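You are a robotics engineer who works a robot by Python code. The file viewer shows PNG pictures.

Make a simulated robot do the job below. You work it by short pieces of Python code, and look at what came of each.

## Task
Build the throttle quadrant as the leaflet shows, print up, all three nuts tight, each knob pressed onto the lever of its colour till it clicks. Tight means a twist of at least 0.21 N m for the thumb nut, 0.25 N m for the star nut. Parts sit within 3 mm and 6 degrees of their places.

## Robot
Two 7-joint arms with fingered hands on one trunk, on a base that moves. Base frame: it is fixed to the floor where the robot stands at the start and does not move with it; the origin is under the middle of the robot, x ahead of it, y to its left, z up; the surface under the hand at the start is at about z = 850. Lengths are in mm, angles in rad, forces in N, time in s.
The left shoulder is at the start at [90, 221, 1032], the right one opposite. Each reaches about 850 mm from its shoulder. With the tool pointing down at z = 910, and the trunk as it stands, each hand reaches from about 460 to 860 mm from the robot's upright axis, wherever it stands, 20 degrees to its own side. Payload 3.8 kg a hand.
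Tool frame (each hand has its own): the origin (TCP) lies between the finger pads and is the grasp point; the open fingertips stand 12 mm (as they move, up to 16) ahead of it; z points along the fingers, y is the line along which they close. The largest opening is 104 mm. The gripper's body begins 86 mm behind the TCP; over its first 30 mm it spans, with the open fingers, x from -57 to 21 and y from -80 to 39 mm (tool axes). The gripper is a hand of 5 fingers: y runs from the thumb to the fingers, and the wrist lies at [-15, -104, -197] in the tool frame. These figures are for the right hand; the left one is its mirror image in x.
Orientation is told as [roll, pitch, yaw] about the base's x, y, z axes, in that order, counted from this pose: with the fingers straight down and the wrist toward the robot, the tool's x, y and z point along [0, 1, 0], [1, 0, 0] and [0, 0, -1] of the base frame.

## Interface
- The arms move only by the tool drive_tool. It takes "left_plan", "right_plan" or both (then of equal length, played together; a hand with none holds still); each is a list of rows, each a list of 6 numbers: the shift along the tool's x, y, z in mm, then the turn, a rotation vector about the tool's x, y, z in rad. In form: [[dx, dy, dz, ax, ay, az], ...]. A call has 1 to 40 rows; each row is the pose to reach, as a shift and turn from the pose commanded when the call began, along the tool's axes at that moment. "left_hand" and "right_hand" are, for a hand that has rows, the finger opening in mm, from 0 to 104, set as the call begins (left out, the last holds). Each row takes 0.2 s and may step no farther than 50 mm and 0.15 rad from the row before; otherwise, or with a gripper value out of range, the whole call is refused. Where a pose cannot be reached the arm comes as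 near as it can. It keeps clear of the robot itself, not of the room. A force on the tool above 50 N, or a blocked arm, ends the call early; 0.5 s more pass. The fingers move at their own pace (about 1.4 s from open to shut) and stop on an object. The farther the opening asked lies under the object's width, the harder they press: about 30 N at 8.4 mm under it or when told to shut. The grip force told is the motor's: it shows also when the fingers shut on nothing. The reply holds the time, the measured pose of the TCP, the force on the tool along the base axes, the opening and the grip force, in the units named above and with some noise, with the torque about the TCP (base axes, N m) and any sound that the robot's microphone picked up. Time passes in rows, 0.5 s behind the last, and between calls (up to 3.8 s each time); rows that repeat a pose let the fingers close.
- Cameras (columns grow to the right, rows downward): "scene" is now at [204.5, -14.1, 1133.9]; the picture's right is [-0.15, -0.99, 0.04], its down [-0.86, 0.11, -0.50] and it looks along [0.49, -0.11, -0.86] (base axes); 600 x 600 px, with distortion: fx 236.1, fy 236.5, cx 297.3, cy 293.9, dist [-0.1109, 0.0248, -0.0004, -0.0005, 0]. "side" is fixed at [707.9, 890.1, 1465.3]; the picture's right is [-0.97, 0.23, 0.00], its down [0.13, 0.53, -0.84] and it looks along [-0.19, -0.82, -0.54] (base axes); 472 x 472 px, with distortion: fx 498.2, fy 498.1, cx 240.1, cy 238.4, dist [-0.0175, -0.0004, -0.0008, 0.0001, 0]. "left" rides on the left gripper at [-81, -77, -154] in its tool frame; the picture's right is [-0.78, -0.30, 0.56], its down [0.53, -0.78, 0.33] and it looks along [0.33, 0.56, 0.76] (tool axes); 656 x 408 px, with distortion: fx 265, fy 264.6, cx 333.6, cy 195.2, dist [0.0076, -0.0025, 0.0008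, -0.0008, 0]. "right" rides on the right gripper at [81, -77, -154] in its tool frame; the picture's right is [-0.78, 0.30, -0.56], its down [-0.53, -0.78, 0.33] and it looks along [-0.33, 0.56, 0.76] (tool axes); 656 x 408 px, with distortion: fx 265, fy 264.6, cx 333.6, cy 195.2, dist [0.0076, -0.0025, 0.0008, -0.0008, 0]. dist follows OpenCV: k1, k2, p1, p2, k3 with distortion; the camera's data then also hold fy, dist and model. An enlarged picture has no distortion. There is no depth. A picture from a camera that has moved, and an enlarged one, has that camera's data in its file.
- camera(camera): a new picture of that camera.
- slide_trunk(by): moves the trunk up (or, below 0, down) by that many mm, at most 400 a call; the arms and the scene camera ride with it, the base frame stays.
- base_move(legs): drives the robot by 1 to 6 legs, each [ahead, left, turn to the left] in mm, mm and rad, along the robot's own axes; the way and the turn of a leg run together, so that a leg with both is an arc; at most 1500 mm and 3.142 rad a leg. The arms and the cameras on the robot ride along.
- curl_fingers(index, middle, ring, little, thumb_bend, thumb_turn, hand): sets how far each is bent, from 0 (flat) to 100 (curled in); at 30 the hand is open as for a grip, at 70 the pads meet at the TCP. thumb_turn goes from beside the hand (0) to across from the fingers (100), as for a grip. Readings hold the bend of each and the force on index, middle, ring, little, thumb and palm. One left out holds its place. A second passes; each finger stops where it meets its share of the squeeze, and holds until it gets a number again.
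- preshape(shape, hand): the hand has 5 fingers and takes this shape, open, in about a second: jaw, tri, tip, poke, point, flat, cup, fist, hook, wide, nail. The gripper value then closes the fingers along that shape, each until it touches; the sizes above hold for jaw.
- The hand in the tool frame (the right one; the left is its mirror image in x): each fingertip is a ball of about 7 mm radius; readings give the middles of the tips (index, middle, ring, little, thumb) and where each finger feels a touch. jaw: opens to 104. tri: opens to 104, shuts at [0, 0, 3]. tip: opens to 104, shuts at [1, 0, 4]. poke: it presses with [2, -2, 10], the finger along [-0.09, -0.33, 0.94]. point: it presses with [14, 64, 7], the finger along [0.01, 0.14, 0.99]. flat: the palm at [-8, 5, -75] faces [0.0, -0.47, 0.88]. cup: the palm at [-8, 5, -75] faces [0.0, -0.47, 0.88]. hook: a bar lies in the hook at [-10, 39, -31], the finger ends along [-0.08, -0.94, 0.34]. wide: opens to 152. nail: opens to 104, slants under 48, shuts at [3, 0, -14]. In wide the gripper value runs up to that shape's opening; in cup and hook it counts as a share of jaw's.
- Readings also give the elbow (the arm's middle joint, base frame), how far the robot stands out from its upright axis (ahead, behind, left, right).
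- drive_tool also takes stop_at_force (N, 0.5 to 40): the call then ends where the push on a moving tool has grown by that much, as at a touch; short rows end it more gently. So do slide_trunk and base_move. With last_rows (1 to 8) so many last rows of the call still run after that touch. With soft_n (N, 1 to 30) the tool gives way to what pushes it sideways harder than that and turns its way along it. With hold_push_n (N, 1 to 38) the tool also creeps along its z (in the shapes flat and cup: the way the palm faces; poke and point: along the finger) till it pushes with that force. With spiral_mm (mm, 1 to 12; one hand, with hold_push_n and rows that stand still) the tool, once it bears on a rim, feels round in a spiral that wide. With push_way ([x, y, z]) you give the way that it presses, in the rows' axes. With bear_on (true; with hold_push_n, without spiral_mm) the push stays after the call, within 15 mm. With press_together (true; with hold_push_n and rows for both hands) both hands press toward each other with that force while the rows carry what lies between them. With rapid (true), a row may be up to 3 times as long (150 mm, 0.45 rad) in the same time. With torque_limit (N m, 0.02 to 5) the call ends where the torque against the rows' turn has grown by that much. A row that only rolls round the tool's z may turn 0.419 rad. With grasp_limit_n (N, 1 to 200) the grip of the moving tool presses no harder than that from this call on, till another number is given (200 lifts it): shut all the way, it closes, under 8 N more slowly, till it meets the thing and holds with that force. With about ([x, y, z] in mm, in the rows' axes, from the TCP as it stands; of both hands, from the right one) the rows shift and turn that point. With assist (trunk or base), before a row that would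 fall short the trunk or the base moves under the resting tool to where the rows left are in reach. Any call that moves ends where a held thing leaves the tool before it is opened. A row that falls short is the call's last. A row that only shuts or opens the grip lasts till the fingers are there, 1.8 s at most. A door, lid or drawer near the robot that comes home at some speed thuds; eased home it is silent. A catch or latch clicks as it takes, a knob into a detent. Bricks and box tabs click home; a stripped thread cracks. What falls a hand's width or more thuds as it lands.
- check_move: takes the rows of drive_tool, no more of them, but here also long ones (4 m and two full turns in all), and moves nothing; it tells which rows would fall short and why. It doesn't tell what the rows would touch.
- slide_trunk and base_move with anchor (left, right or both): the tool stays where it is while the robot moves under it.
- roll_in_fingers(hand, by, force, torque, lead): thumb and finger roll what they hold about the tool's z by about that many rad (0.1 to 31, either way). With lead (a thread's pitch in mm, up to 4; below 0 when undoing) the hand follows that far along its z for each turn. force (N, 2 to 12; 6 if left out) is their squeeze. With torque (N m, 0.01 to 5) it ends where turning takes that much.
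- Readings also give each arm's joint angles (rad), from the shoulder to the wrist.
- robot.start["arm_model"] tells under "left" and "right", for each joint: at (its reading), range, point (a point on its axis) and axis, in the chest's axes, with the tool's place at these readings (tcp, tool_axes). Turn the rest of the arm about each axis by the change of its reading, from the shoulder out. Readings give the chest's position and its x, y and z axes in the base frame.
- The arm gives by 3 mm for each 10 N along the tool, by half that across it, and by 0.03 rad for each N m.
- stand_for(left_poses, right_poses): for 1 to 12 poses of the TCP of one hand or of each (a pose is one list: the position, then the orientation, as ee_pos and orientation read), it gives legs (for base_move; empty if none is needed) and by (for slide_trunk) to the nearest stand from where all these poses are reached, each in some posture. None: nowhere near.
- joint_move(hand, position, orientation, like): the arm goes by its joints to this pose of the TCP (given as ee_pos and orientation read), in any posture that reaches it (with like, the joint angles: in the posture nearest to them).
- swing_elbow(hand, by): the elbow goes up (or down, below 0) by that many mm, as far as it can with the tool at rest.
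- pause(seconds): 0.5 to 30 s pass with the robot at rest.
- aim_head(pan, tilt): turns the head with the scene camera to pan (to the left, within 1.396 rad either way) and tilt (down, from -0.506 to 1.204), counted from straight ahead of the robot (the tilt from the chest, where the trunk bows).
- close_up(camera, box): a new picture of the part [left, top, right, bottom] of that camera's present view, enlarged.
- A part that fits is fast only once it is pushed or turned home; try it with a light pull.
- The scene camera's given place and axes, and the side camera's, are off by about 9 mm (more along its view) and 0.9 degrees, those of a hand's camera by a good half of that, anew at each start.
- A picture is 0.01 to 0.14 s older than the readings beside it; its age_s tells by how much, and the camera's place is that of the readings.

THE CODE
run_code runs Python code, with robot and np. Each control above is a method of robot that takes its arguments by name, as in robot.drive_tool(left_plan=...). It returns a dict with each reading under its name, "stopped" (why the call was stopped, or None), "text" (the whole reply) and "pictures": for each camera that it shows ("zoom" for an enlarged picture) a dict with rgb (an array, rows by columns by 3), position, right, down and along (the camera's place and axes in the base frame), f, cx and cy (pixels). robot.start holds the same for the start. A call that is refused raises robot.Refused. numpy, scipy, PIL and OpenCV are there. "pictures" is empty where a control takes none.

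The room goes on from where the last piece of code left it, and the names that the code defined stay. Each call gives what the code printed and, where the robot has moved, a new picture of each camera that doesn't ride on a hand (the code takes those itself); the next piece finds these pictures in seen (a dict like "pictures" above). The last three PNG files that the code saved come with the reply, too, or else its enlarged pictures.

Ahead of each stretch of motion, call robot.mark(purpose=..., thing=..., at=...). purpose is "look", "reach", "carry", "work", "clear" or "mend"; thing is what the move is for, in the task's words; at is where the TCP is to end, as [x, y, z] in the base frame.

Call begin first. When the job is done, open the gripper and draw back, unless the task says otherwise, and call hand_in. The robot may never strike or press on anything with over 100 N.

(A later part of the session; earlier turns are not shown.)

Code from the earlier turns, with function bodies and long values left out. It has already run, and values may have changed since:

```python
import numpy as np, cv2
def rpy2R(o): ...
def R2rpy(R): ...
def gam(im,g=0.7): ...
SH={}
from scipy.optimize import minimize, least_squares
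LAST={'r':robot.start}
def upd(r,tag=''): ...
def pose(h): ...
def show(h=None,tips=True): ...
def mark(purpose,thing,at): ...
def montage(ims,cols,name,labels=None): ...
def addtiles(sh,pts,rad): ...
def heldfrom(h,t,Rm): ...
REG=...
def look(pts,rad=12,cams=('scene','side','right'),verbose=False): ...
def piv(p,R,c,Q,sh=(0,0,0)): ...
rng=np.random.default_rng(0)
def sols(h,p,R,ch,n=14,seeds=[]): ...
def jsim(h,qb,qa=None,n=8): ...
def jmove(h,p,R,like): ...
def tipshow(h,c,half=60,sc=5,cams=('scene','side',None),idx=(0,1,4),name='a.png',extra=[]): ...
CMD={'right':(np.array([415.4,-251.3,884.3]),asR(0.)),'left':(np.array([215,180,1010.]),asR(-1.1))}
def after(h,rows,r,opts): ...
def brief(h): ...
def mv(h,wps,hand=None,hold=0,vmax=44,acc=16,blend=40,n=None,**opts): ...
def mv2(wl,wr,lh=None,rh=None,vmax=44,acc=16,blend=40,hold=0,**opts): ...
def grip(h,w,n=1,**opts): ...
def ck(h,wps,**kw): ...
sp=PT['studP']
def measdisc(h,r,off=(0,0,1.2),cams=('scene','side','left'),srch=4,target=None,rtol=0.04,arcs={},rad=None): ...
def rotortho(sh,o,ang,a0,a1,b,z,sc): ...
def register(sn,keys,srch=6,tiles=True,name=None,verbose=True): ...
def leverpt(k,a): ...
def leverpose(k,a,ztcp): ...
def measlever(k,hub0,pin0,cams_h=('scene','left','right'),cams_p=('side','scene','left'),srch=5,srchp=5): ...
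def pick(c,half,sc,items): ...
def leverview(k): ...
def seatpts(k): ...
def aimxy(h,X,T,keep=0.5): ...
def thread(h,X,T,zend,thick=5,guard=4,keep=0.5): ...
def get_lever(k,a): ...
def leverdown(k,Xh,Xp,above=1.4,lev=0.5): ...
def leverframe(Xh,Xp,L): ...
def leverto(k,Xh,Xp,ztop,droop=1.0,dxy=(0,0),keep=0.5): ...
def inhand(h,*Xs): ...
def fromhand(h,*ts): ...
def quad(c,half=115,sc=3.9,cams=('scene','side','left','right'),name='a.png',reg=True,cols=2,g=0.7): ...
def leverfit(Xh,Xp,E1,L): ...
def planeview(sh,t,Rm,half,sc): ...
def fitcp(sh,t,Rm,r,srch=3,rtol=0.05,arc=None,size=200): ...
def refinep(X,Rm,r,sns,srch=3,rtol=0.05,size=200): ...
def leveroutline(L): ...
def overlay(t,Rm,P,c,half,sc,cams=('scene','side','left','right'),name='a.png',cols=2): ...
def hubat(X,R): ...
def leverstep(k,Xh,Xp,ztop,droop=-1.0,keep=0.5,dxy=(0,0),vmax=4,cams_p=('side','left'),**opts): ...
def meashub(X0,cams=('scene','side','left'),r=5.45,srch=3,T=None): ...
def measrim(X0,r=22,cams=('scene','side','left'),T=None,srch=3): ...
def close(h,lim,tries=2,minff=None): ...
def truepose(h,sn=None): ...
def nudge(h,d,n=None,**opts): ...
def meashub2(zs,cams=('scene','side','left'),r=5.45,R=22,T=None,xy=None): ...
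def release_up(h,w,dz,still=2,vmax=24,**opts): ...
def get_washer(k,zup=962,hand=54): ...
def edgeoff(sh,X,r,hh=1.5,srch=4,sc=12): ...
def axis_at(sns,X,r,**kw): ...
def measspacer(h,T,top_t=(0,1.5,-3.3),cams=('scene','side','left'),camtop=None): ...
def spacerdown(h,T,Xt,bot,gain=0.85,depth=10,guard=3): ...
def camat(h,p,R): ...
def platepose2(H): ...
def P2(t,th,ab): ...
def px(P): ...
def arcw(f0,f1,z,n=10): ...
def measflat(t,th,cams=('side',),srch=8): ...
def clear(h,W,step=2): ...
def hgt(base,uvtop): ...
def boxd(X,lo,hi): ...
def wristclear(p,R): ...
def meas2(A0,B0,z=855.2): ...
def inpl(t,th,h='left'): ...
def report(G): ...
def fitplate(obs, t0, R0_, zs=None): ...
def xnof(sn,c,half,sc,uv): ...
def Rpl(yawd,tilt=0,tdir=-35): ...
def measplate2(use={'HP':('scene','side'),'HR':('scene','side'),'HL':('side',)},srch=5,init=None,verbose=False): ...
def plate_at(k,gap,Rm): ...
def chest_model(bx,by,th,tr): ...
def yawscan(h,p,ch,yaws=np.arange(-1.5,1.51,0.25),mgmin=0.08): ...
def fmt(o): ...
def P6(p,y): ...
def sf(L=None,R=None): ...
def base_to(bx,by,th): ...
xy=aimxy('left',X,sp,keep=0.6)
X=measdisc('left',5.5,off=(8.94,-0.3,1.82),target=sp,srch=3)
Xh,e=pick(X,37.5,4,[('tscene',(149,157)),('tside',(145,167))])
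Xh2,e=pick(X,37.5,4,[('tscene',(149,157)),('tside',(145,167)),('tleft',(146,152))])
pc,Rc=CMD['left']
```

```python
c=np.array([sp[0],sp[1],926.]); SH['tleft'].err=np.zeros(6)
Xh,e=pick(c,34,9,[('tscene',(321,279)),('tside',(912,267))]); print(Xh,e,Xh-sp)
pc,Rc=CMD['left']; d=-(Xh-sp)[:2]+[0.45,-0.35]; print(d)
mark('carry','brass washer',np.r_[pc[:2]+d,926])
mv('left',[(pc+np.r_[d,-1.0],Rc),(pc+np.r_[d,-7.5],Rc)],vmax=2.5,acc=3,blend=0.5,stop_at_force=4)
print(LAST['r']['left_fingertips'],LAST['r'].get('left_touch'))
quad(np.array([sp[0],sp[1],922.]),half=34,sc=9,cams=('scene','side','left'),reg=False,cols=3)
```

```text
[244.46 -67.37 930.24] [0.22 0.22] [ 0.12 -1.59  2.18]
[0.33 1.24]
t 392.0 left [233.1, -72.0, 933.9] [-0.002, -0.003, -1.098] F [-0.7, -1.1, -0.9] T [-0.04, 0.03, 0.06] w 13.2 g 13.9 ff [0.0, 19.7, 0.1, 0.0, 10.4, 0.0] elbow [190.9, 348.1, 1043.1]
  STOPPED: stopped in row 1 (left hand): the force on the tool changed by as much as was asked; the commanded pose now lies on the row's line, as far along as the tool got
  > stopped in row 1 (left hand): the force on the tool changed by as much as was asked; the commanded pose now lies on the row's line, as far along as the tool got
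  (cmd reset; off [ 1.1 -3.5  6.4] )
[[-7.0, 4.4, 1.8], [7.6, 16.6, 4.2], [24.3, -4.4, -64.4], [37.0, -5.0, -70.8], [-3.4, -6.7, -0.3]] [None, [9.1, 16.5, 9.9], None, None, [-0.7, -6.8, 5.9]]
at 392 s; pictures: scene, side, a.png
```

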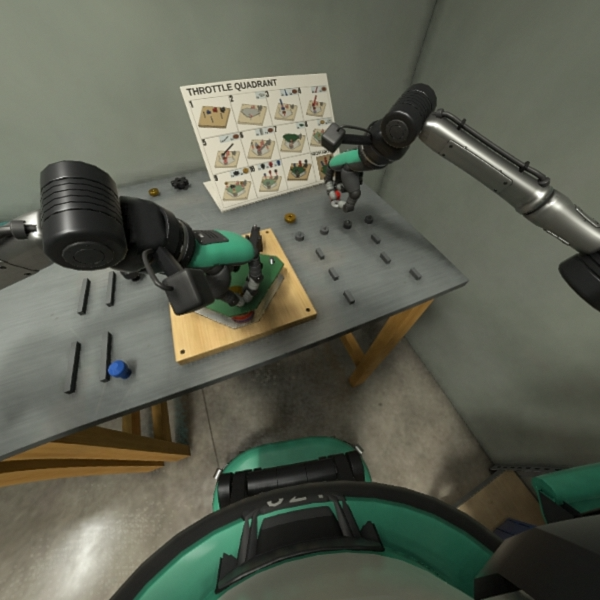

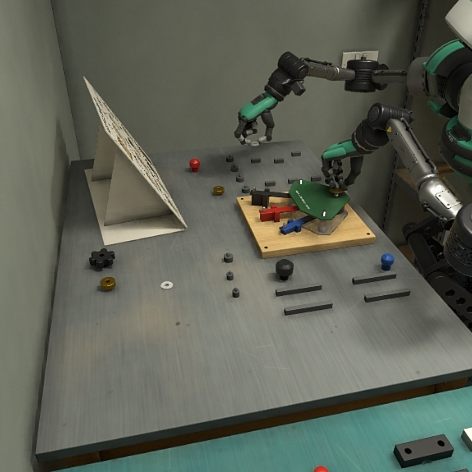

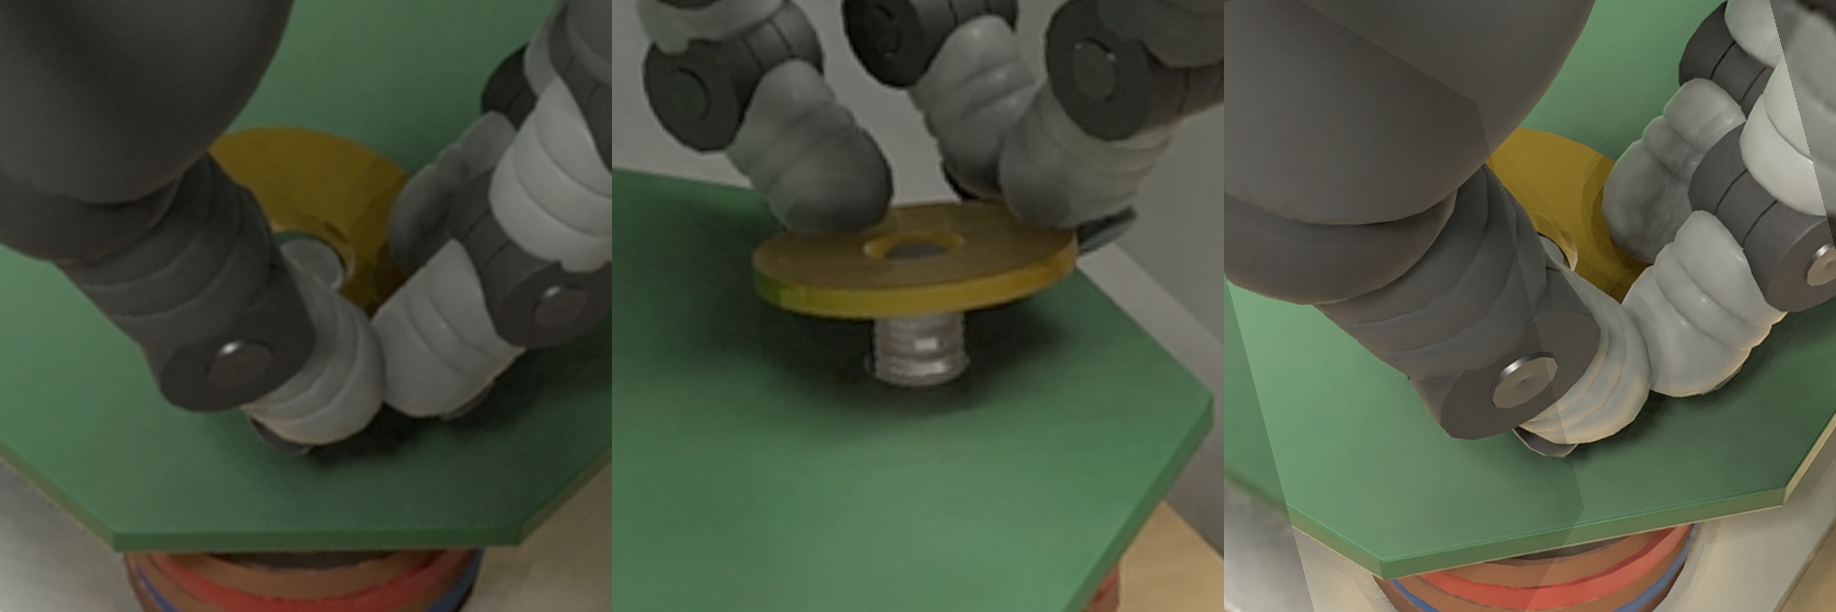

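```python
pc,Rc=CMD['left']
mv('left',[(pc+[0,0,-7],Rc)],vmax=3,acc=3,stop_at_force=6)
print(LAST['r']['left_fingertips'],LAST['r'].get('left_touch'))
quad(np.array([sp[0],sp[1],922.]),half=34,sc=9,cams=('scene','side','left'),reg=False,cols=3)
```

```text
t 393.1 left [232.1, -72.7, 928.3] [-0.002, -0.004, -1.1] F [-2.8, -4.7, 1.5] T [-0.02, -0.05, -0.06] w 12.0 g 15.0 ff [0.1, 7.9, 0.1, 0.1, 11.8, 0.0] elbow [189.6, 348.3, 1038.2]
  off cmd [-1.  -0.7  1.4] [-0.05 -0.03 -0.11]
[[-7.6, 6.8, 2.5], [7.9, 13.2, 2.8], [24.3, -4.4, -64.4], [37.0, -5.0, -70.8], [-4.2, -4.1, -1.8]] [None, [9.7, 11.8, 9.2], None, None, [-1.2, -3.3, 3.5]]
at 393 s; pictures: scene, side, a.png
```

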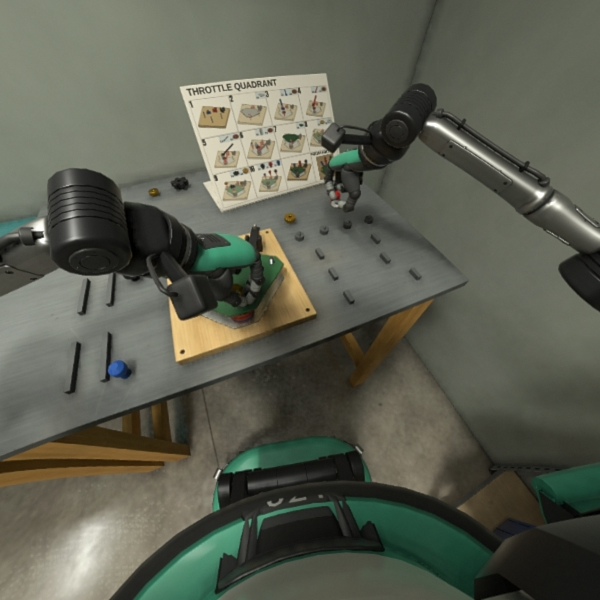

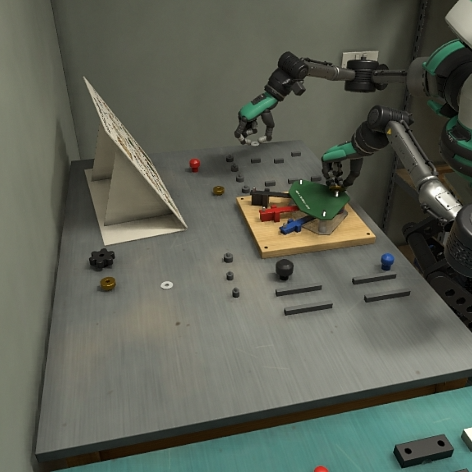

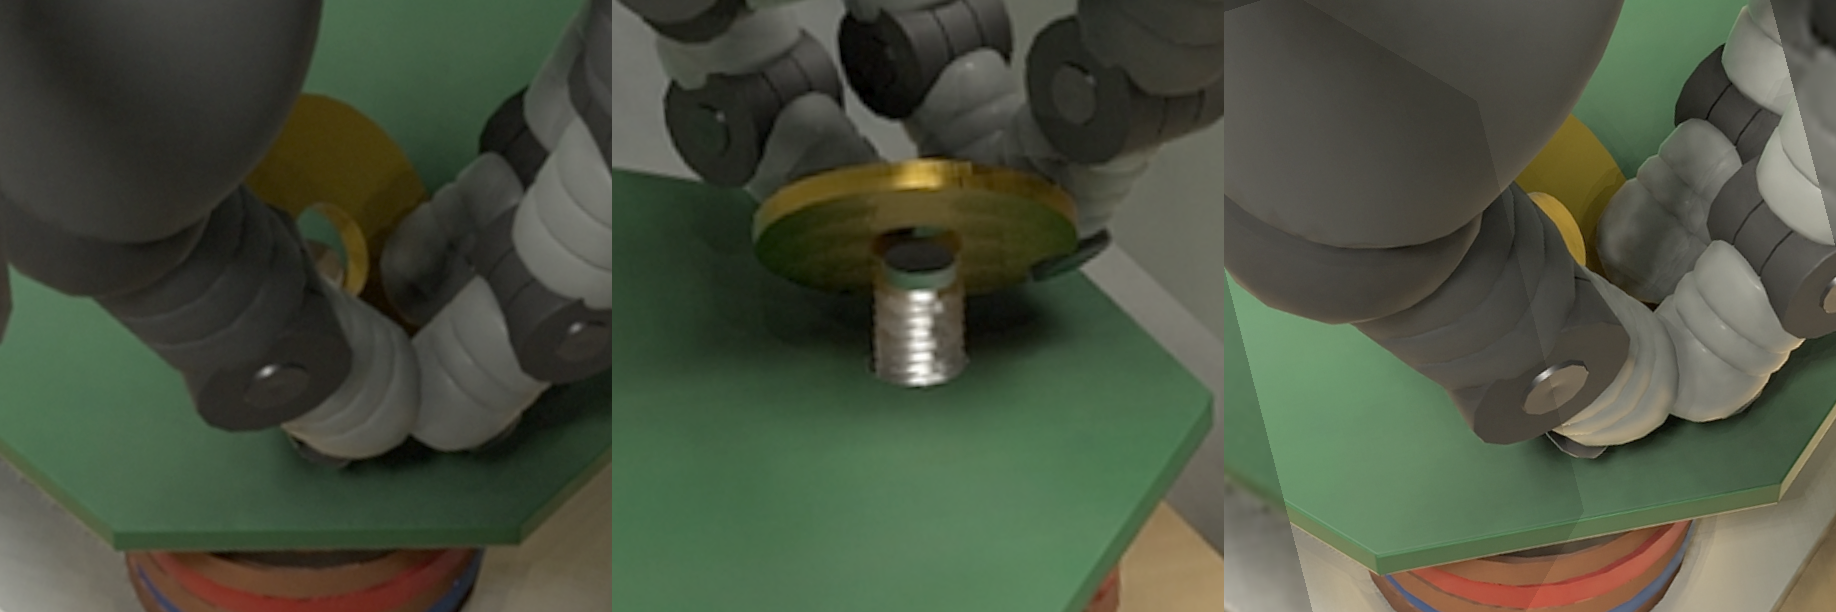

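```python
pc,Rc=CMD['left']; mark('mend','brass washer',pc+[0,0,7])
mv('left',[(pc+[0,0,7.0],Rc)],vmax=2.5,acc=3)
print(LAST['r']['left_fingertips'],LAST['r'].get('left_touch'))
quad(np.array([sp[0],sp[1],924.]),half=34,sc=9,cams=('scene','side','left'),reg=False,cols=3)
```

```text
t 394.3 left [233.7, -71.8, 934.9] [-0.003, -0.004, -1.097] F [-0.3, -1.2, -0.1] T [0.02, 0.0, -0.03] w 11.8 g 15.0 ff [0.0, 5.3, 0.0, 0.0, 13.9, 0.0] elbow [185.9, 347.9, 1042.1]
  off cmd [0.6 0.2 1. ] [-0.08  0.02  0.06]
[[-7.6, 6.8, 2.5], [7.8, 10.7, 1.1], [24.3, -4.4, -64.4], [37.0, -5.0, -70.8], [-2.8, -2.8, -1.2]] [None, [11.8, 9.6, 8.1], None, None, [-0.2, -4.5, 2.4]]
at 394 s; pictures: scene, side, a.png
```

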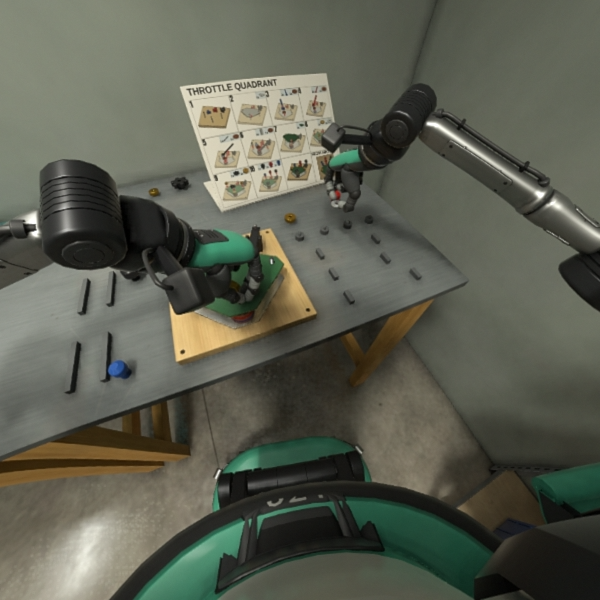

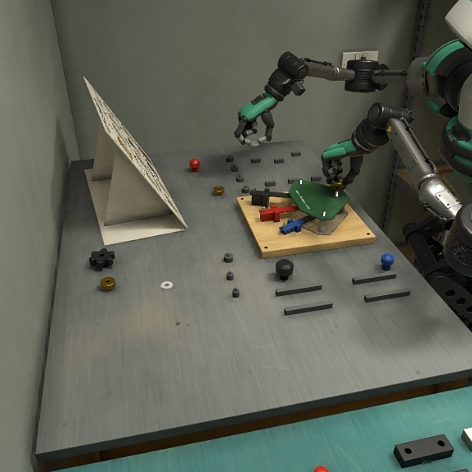

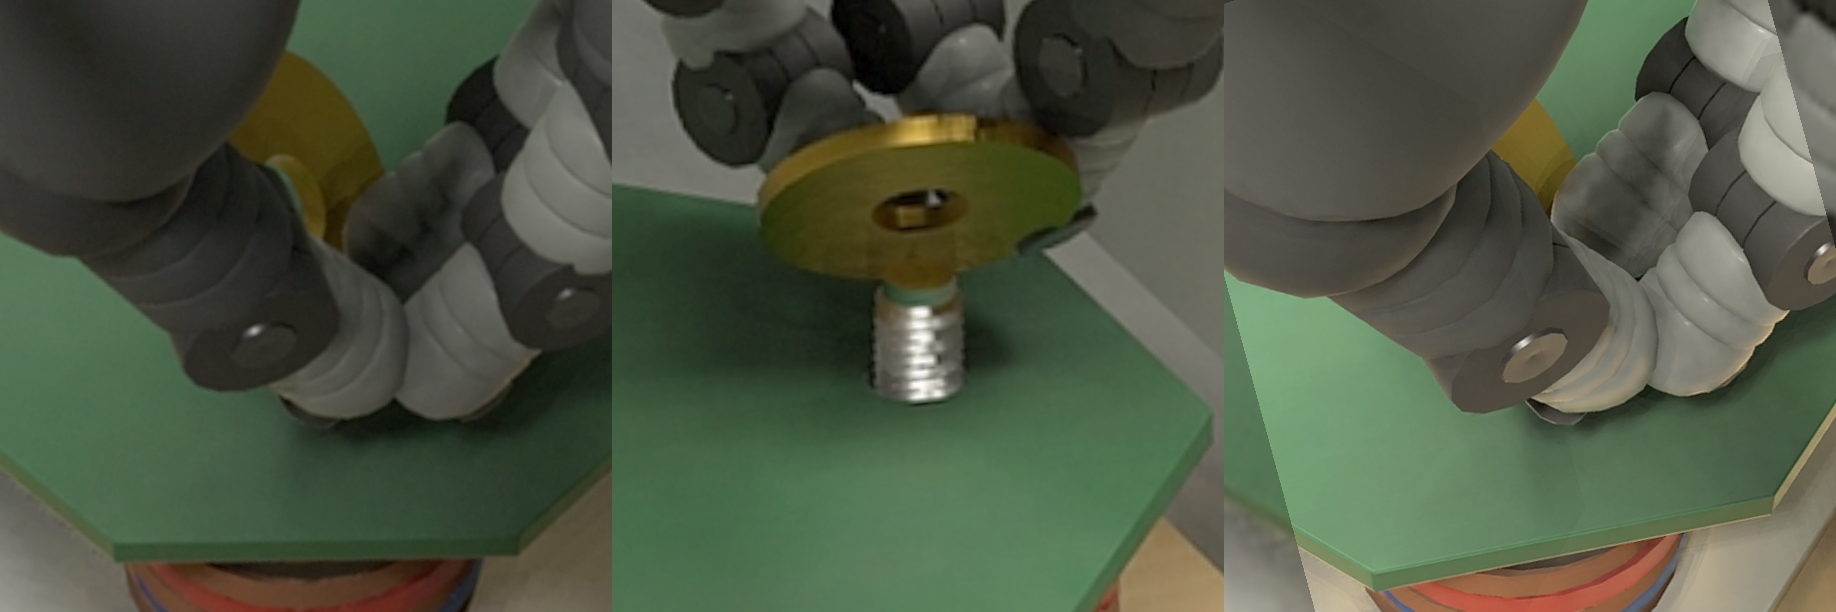

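```python
pc,Rc=CMD['left']; tg=np.array([279,-73,926.8]); mark('mend','brass washer',tg)
mv('left',[(pc+[0,0,14],Rc),(np.r_[tg[:2],pc[2]+14],Rc),(tg,Rc,0.4)],vmax=14,acc=6,blend=7)
print(LAST['r']['left_fingertips'],LAST['r'].get('left_touch'))
quad(np.array([288,-66,922.]),half=40,sc=7.5,cams=('scene','side','left'),reg=False,cols=3)
```

```text
t 395.5 left [237.6, -69.8, 946.1] [-0.001, -0.002, -1.097] F [0.8, -0.8, 0.6] T [-0.01, -0.01, 0.01] w 0.0 g 8.4 ff [0.0, 0.0, 0.0, 0.0, 0.0, 0.1] elbow [191.5, 343.0, 1049.8]
  STOPPED: stopped in row 4 (left hand): the held thing left the tool; the commanded pose is now the measured one
  > stopped in row 4 (left hand): the held thing left the tool; the commanded pose is now the measured one
  (cmd reset; off [-41.4   3.2  19.3] )
[[-9.5, 6.0, 4.5], [8.8, 5.9, 3.9], [25.4, -6.8, -54.8], [36.3, -7.5, -62.1], [-0.2, -6.8, 3.0]] None
at 395 s; pictures: scene, side, a.png
```

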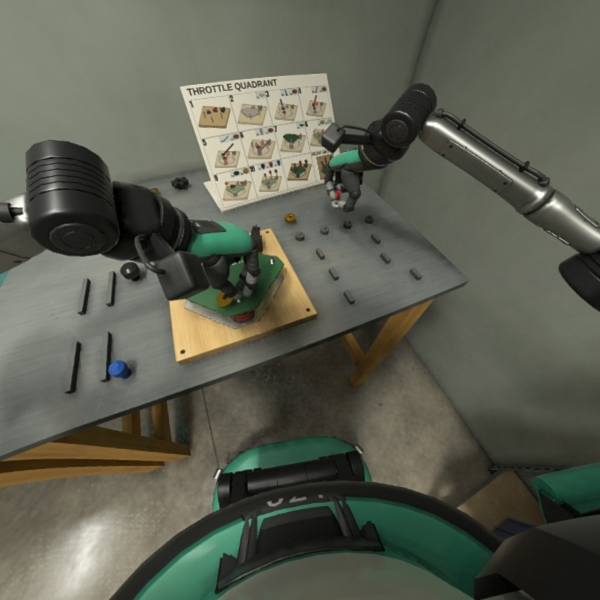

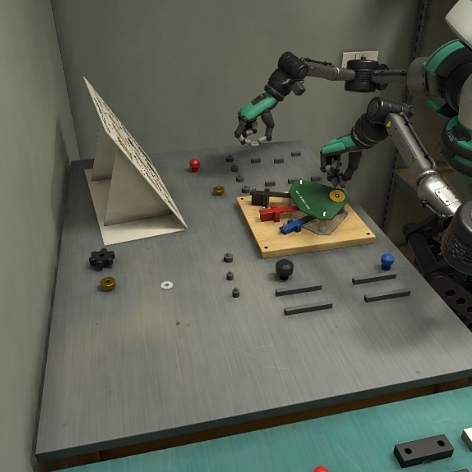

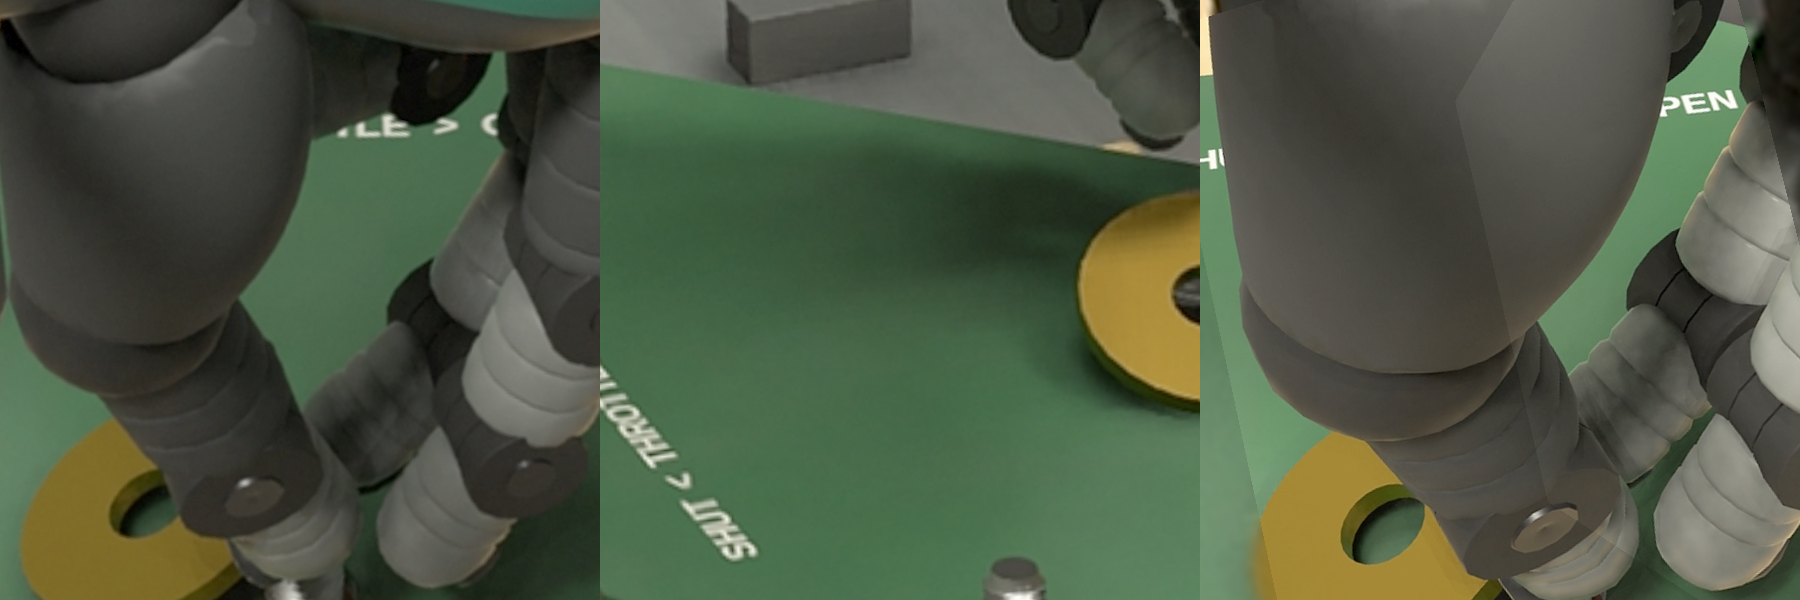

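```python
c=np.array([247,-52,922.])
quad(c,half=40,sc=7.5,cams=('scene','side','left'),reg=False,cols=3)
```

```text
at 395 s; pictures: a.png
```

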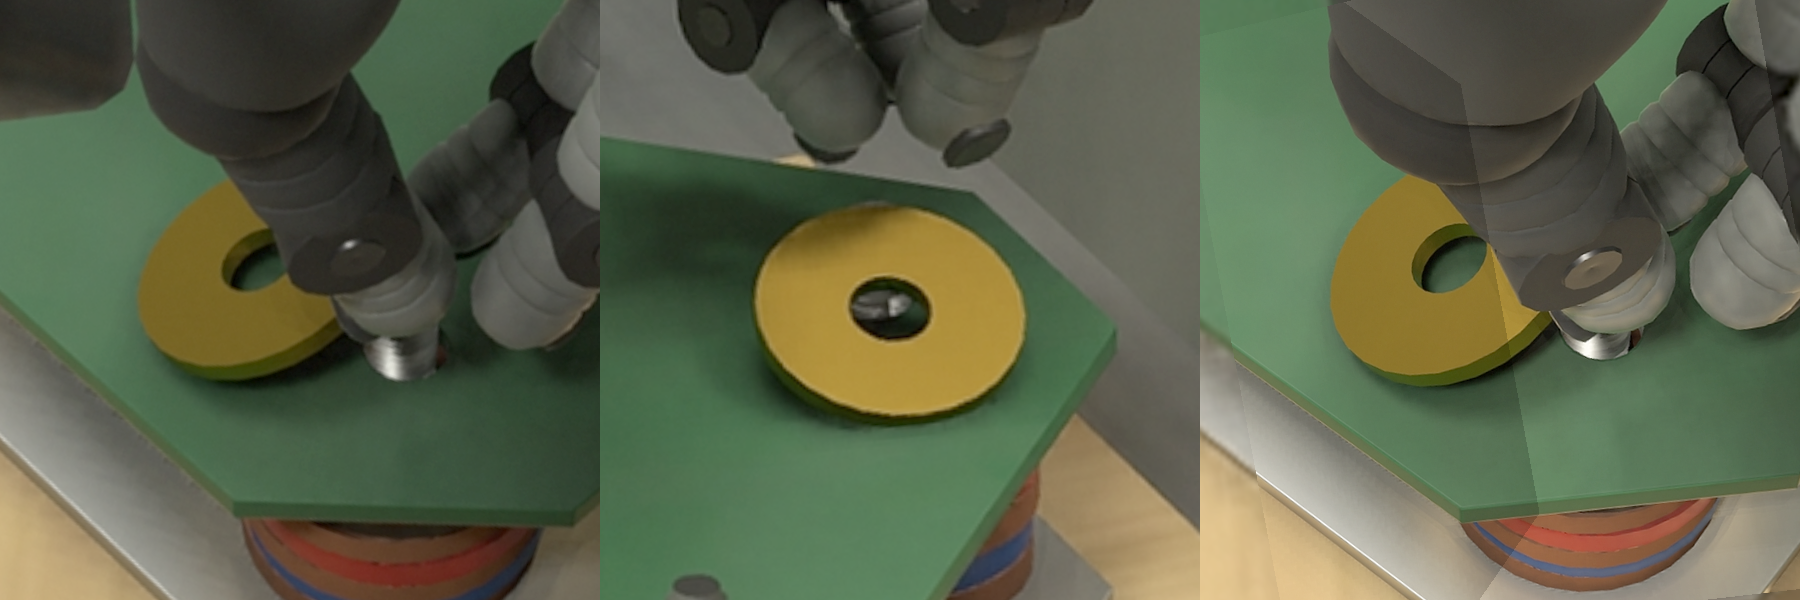

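```python
REG['left']=[]
look([c],40,('scene','side','left'))
def fitring(c0,n0,rs,sns,half=30,sc=10,name='a.png',w=None):
    V=[]
    for sn in sns:
        im,topx,_=SH[sn].facing(c0,half,sc); f=cv2.GaussianBlur(np.log(im.astype(np.float32)+12),(0,0),2.0)
        V.append((im,topx,cv2.Sobel(f,cv2.CV_32F,1,0)/8,cv2.Sobel(f,cv2.CV_32F,0,1)/8))
    a=np.linspace(0,2*np.pi,120,endpoint=False)
    def pts(v,r):
        n=np.r_[v[3:5]/20,1.]; n/=np.linalg.norm(n); e1=np.cross([0,1,0],n); e1/=np.linalg.norm(e1); e2=np.cross(n,e1)
        return v[:3]+r*(np.cos(a)[:,None]*e1+np.sin(a)[:,None]*e2),n
    def cost(v):
        s=0
        for im,topx,gx,gy in V:
            for r in rs:
                u=np.array(topx(pts(v,r)[0]),np.float32); t=np.roll(u,-1,0)-np.roll(u,1,0); t/=np.linalg.norm(t,axis=1,keepdims=True)
                GX=cv2.remap(gx,u[None,:,0],u[None,:,1],cv2.INTER_LINEAR)[0]; GY=cv2.remap(gy,u[None,:,0],u[None,:,1],cv2.INTER_LINEAR)[0]
                s+=np.sqrt(np.linalg.norm(GX*t[:,1:2]-GY*t[:,0:1],axis=1)+0.002).mean()
        return -s
    v=np.r_[c0,20*np.array(n0[:2])/n0[2]]; best=None
    for k in range(8):
        v0=v+(rng.normal(0,0.6,5) if k else 0); o=minimize(cost,v0,method='Nelder-Mead',options=dict(initial_simplex=np.vstack([v0,v0+0.7*np.eye(5)]),xatol=0.02,fatol=1e-5,maxiter=600))
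        if best is None or o.fun<best.fun: best=o
    v=best.x; ims=[]
    for im,topx,_,_ in V:
        im=gam(im).copy()
        for r in rs:
            for u in topx(pts(v,r)[0][::3]): cv2.circle(im,(int(u[0]*16),int(u[1]*16)),20,(0,255,0),-1,cv2.LINE_AA,4)
        ims.append(im)
    montage(ims,len(ims),name); n=pts(v,1)[1]; print('centre',v[:3].round(2),'n',n.round(3),'tilt',np.degrees(np.arccos(n[2])).round(1),'dir',np.degrees(np.arctan2(n[1],n[0])).round(1)); return v[:3],n
X0,e=pick(c,40,7.5,[('tside',(890,309)),('tleft',(1452,257)),('tscene',(260,259))]); print(X0,e)
Xb,nb=fitring(X0,[0.1,0.39,0.91],(18,5.5),['tscene','tside','tleft'])
```

```text
[251.82 -46.23 924.75] [0.64 0.72 0.4 ]
centre [251.09 -46.64 924.15] n [0.07 0.39 0.92] tilt 23.6 dir 79.5
at 395 s; pictures: a.png
```

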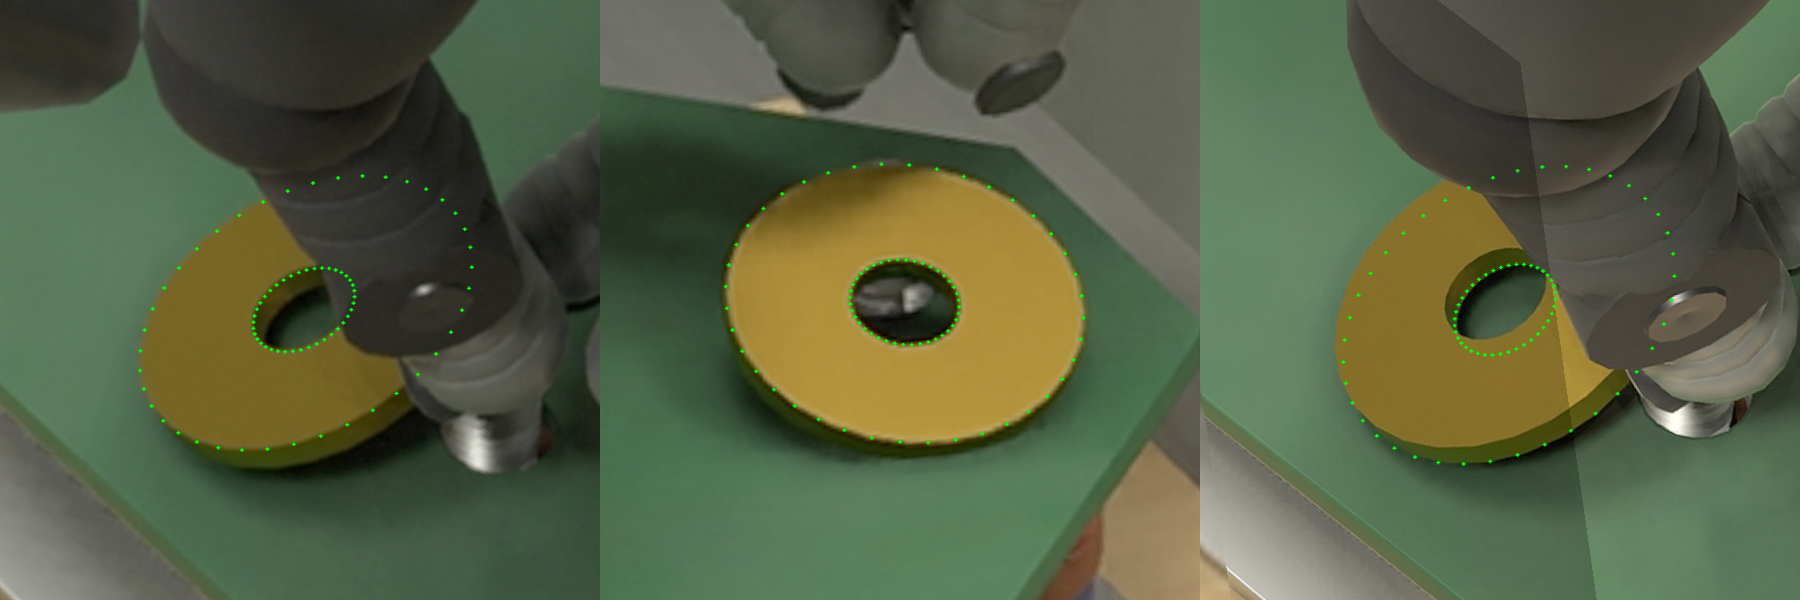

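```python
ty=np.cross([0,0,1],nb); ty/=np.linalg.norm(ty); ty*=np.sign(ty[0]); tz=-nb; Rb=np.c_[np.cross(ty,tz),ty,tz]; print(Rb,R2rpy(Rb))
pb_=Xb-Rb@np.array([-2.6,-0.8,-11.9]); print(pb_)
mark('mend','brass washer',pb_)
pc,Rc=CMD['left']
W=[(pb_+nb*34,Rb),(pb_+nb*12,Rb,0.5)]
r=ck('left',W+[(pb_,Rb)])
if 'every row' in r['text']:
    upd(robot.preshape(shape='nail',hand='left'),'shape')
    W=[(np.r_[pb_[:2]+nb[:2]*30,948],Rb),(pb_+nb*12,Rb,0.4)]
    mv('left',W,hand=44,vmax=36,blend=15); show('left')
    tipshow('left',Xb+nb*8,half=45,sc=6.5,idx=(0,4))
```

```text
[[ 0.17  0.98 -0.07]
 [ 0.9  -0.18 -0.39]
 [-0.4  -0.   -0.92]] [-0.41  0.   -0.18]
[251.45 -49.13 912.2 ]
11 rows: left hand would fall short: row 7, 8, 9, 10, 11 (row 7: joint 4 at its end (1 is at the shoulder); short by 5.0 mm and 0.105 rad; the last pose is in reach with the trunk moved by 50.0 mm; with assist the robot looks for a place from which the rows are in reach)
at 395 s; pictures: scene, side
```

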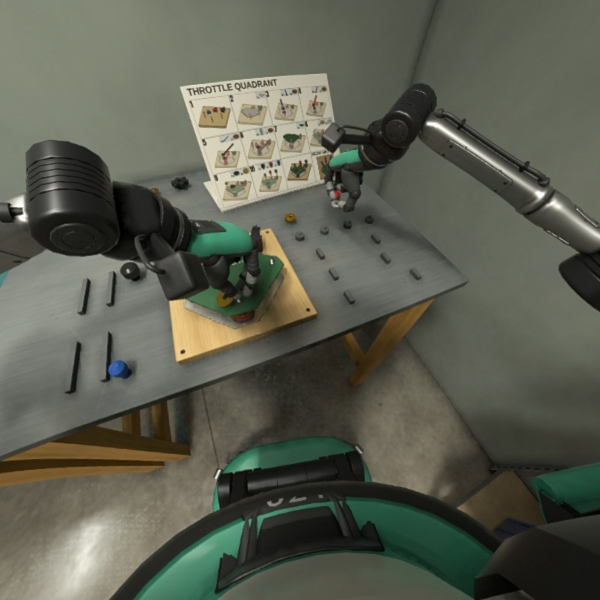

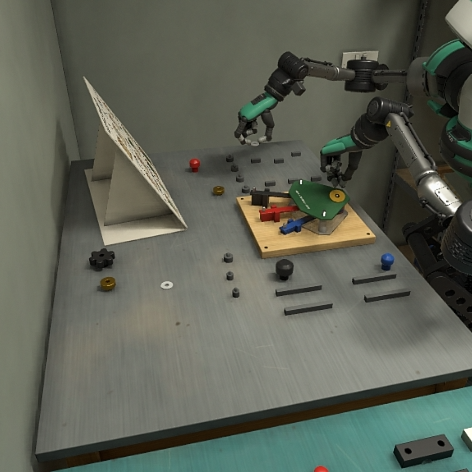

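```python
def Rroll(yaw,roll): return rpy2R([-np.radians(roll),0,yaw])
for yw,ro in [(-0.18,18),(-0.18,14),(-0.18,10),(0.0,20),(0.0,16),(0.1,23.6)]:
    Rb=Rroll(yw,ro); pb_=Xb-nb*1.5-Rb@np.array([-2.6,-0.8,-10.4]); print(yw,ro,pb_.round(1),end=' ')
    ck('left',[(np.r_[pb_[:2]+nb[:2]*20,948],Rb),(pb_,Rb)])
```

```text
-0.18 18 [251.6 -48.1 912.1] 11 rows: left hand would fall short: row 8, 9, 10, 11 (row 8: joint 4 at its end (1 is at the shoulder); short by 4.0 mm and 0.122 rad; the last pose is in reach with the trunk moved by 50.0 mm; with assist the robot looks for a place from which the rows are in reach)
-0.18 14 [251.8 -47.4 912.1] 11 rows: left hand would fall short: row 9 (row 9: joint 4 at its end (1 is at the shoulder); short by 5.0 mm and 0.052 rad; another posture of the arm reaches the last pose; with assist the robot looks for a place from which the rows are in reach)
-0.18 10 [251.9 -46.6 912.1] 11 rows: every row is in reach
0.0 20 [251.8 -48.3 912.1] 12 rows: left hand would fall short: row 7, 8, 9, 10, 11, 12 (row 7: joint 4 at its end (1 is at the shoulder); short by 3.0 mm and 0.07 rad; the last pose is in reach with the trunk moved by 50.0 mm; with assist the robot looks for a place from which the rows are in reach)
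0.0 16 [251.8 -47.6 912.1] 12 rows: left hand would fall short: row 8, 9, 10, 11, 12 (row 8: joint 4 at its end (1 is at the shoulder); short by 4.0 mm and 0.14 rad; the last pose is in reach with the trunk moved by 50.0 mm; with assist the robot looks for a place from which the rows are in reach)
0.1 23.6 [252.  -48.9 912.2] 13 rows: left hand would fall short: row 7, 8, 9, 10, 11, 12, 13 (row 7: joint 4 at its end (1 is at the shoulder); short by 4.0 mm and 0.14 rad; the last pose is in reach with the trunk moved by 50.0 mm; with assist the robot looks for a place from which the rows are in reach)
at 395 s; pictures: scene, side
```

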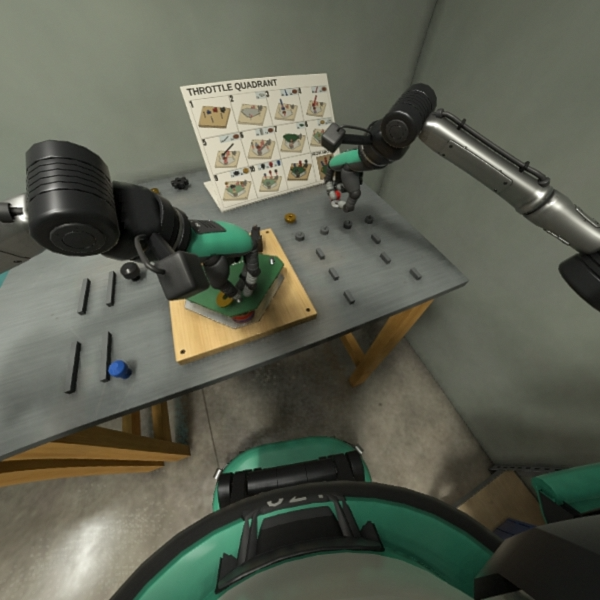

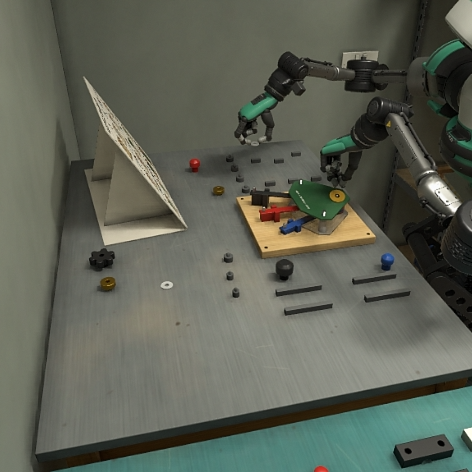

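```python
Rb=Rroll(-0.2,9); Xm=Xb-nb*1.5; pb_=Xm-Rb@np.array([-2.6,-0.8,-10.4]); print(pb_)
upd(robot.preshape(shape='nail',hand='left'),'shape')
W=[(np.r_[pb_[:2]+[0,4],946],Rb),(pb_-Rb[:,2]*11,Rb,0.4)]
mv('left',W,hand=44,vmax=36,blend=12); show('left')
tipshow('left',Xb+[0,0,8],half=45,sc=6.5,idx=(0,4))
```

```text
[251.96 -46.47 912.1 ]
t 399.5 left [251.7, -45.1, 923.6] [-0.154, 0.004, -0.199] F [-0.6, -0.1, -0.2] T [0.0, 0.0, -0.01] w 43.1 g 0.1 ff [0.1, 0.0, 0.0, 0.0, 0.1, 0.1] elbow [192.2, 336.8, 1029.5]
  off cmd [-0.6 -0.3  0.6] [0.22 0.19 0.06]
t 399.5 stopped: None base [-149.6, -19.4, -0.241] chest [-131.6, -25.6, 1122.2]
  left [251.7, -45.1, 923.6] [-0.154, 0.004, -0.199] F [-0.6, -0.1, -0.2] T [0.0, 0.0, -0.01] w 43.1 g 0.1 nail
   ff [0.1, 0.0, 0.0, 0.0, 0.1, 0.1] tips [[-1.7, 29.0, -12.9], [8.7, -3.9, -47.1], [25.4, -6.8, -54.8], [36.5, -8.2, -62.0], [-1.2, -29.8, -15.0]] 
   q [1.258, 0.878, -1.119, 2.494, 0.784, -1.67, 1.496] elbow [192.2, 336.8, 1029.5]
  > right_touch: [[-0.3, 10.4, -8.3], -, -, -, [2.3, -11.7, -6.9]]
  > left joints allow a turn about the tool's z of: [4.363, -1.396]
at 399 s; pictures: scene, side, a.png
```

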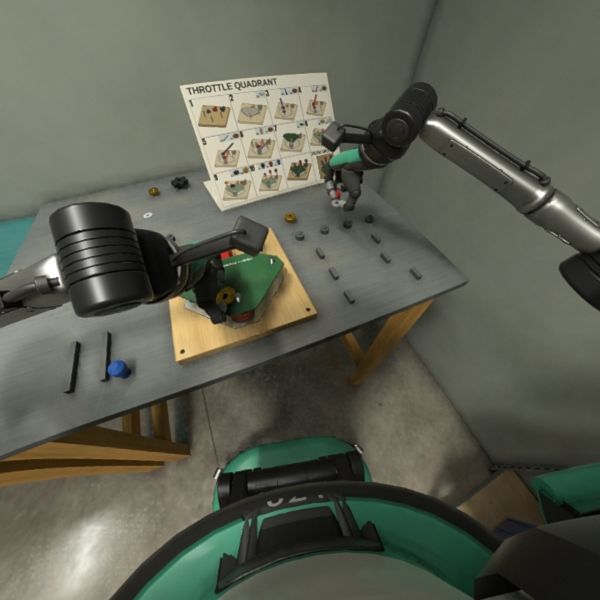

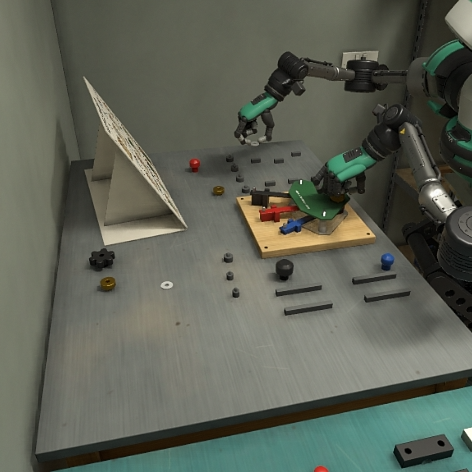

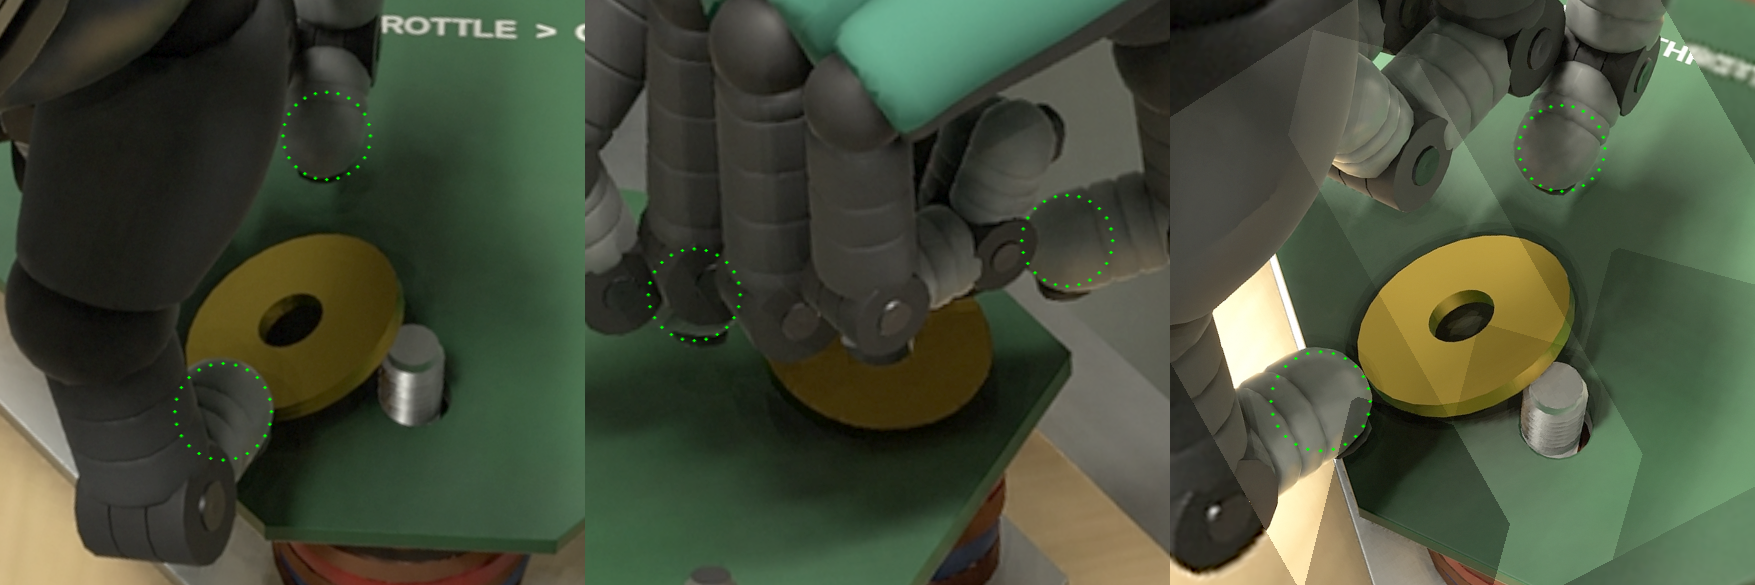

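```python
pb_=Xm-Rb@np.array([-2.3,-0.6,-9.6])
mv('left',[(pb_+[0.3,0.1,-0.3],Rb)],vmax=5,acc=3)
p,R=pose('left'); print('washer mid in tool',R.T@(Xm-p))
tipshow('left',Xb+[0,0,2],half=42,sc=7,idx=(0,4))
```

```text
t 400.8 left [252.0, -47.1, 912.6] [-0.154, 0.002, -0.201] F [0.0, -0.6, 0.2] T [-0.03, 0.01, -0.03] w 43.1 g 0.1 ff [0.0, 0.1, 0.1, 0.1, 0.0, 0.1] elbow [190.9, 335.0, 1024.8]
  off cmd [-0.  -0.6 -0. ] [ 0.2   0.08 -0.06]
washer mid in tool [ -1.89  -0.99 -10.  ]
at 401 s; pictures: scene, side, a.png
```

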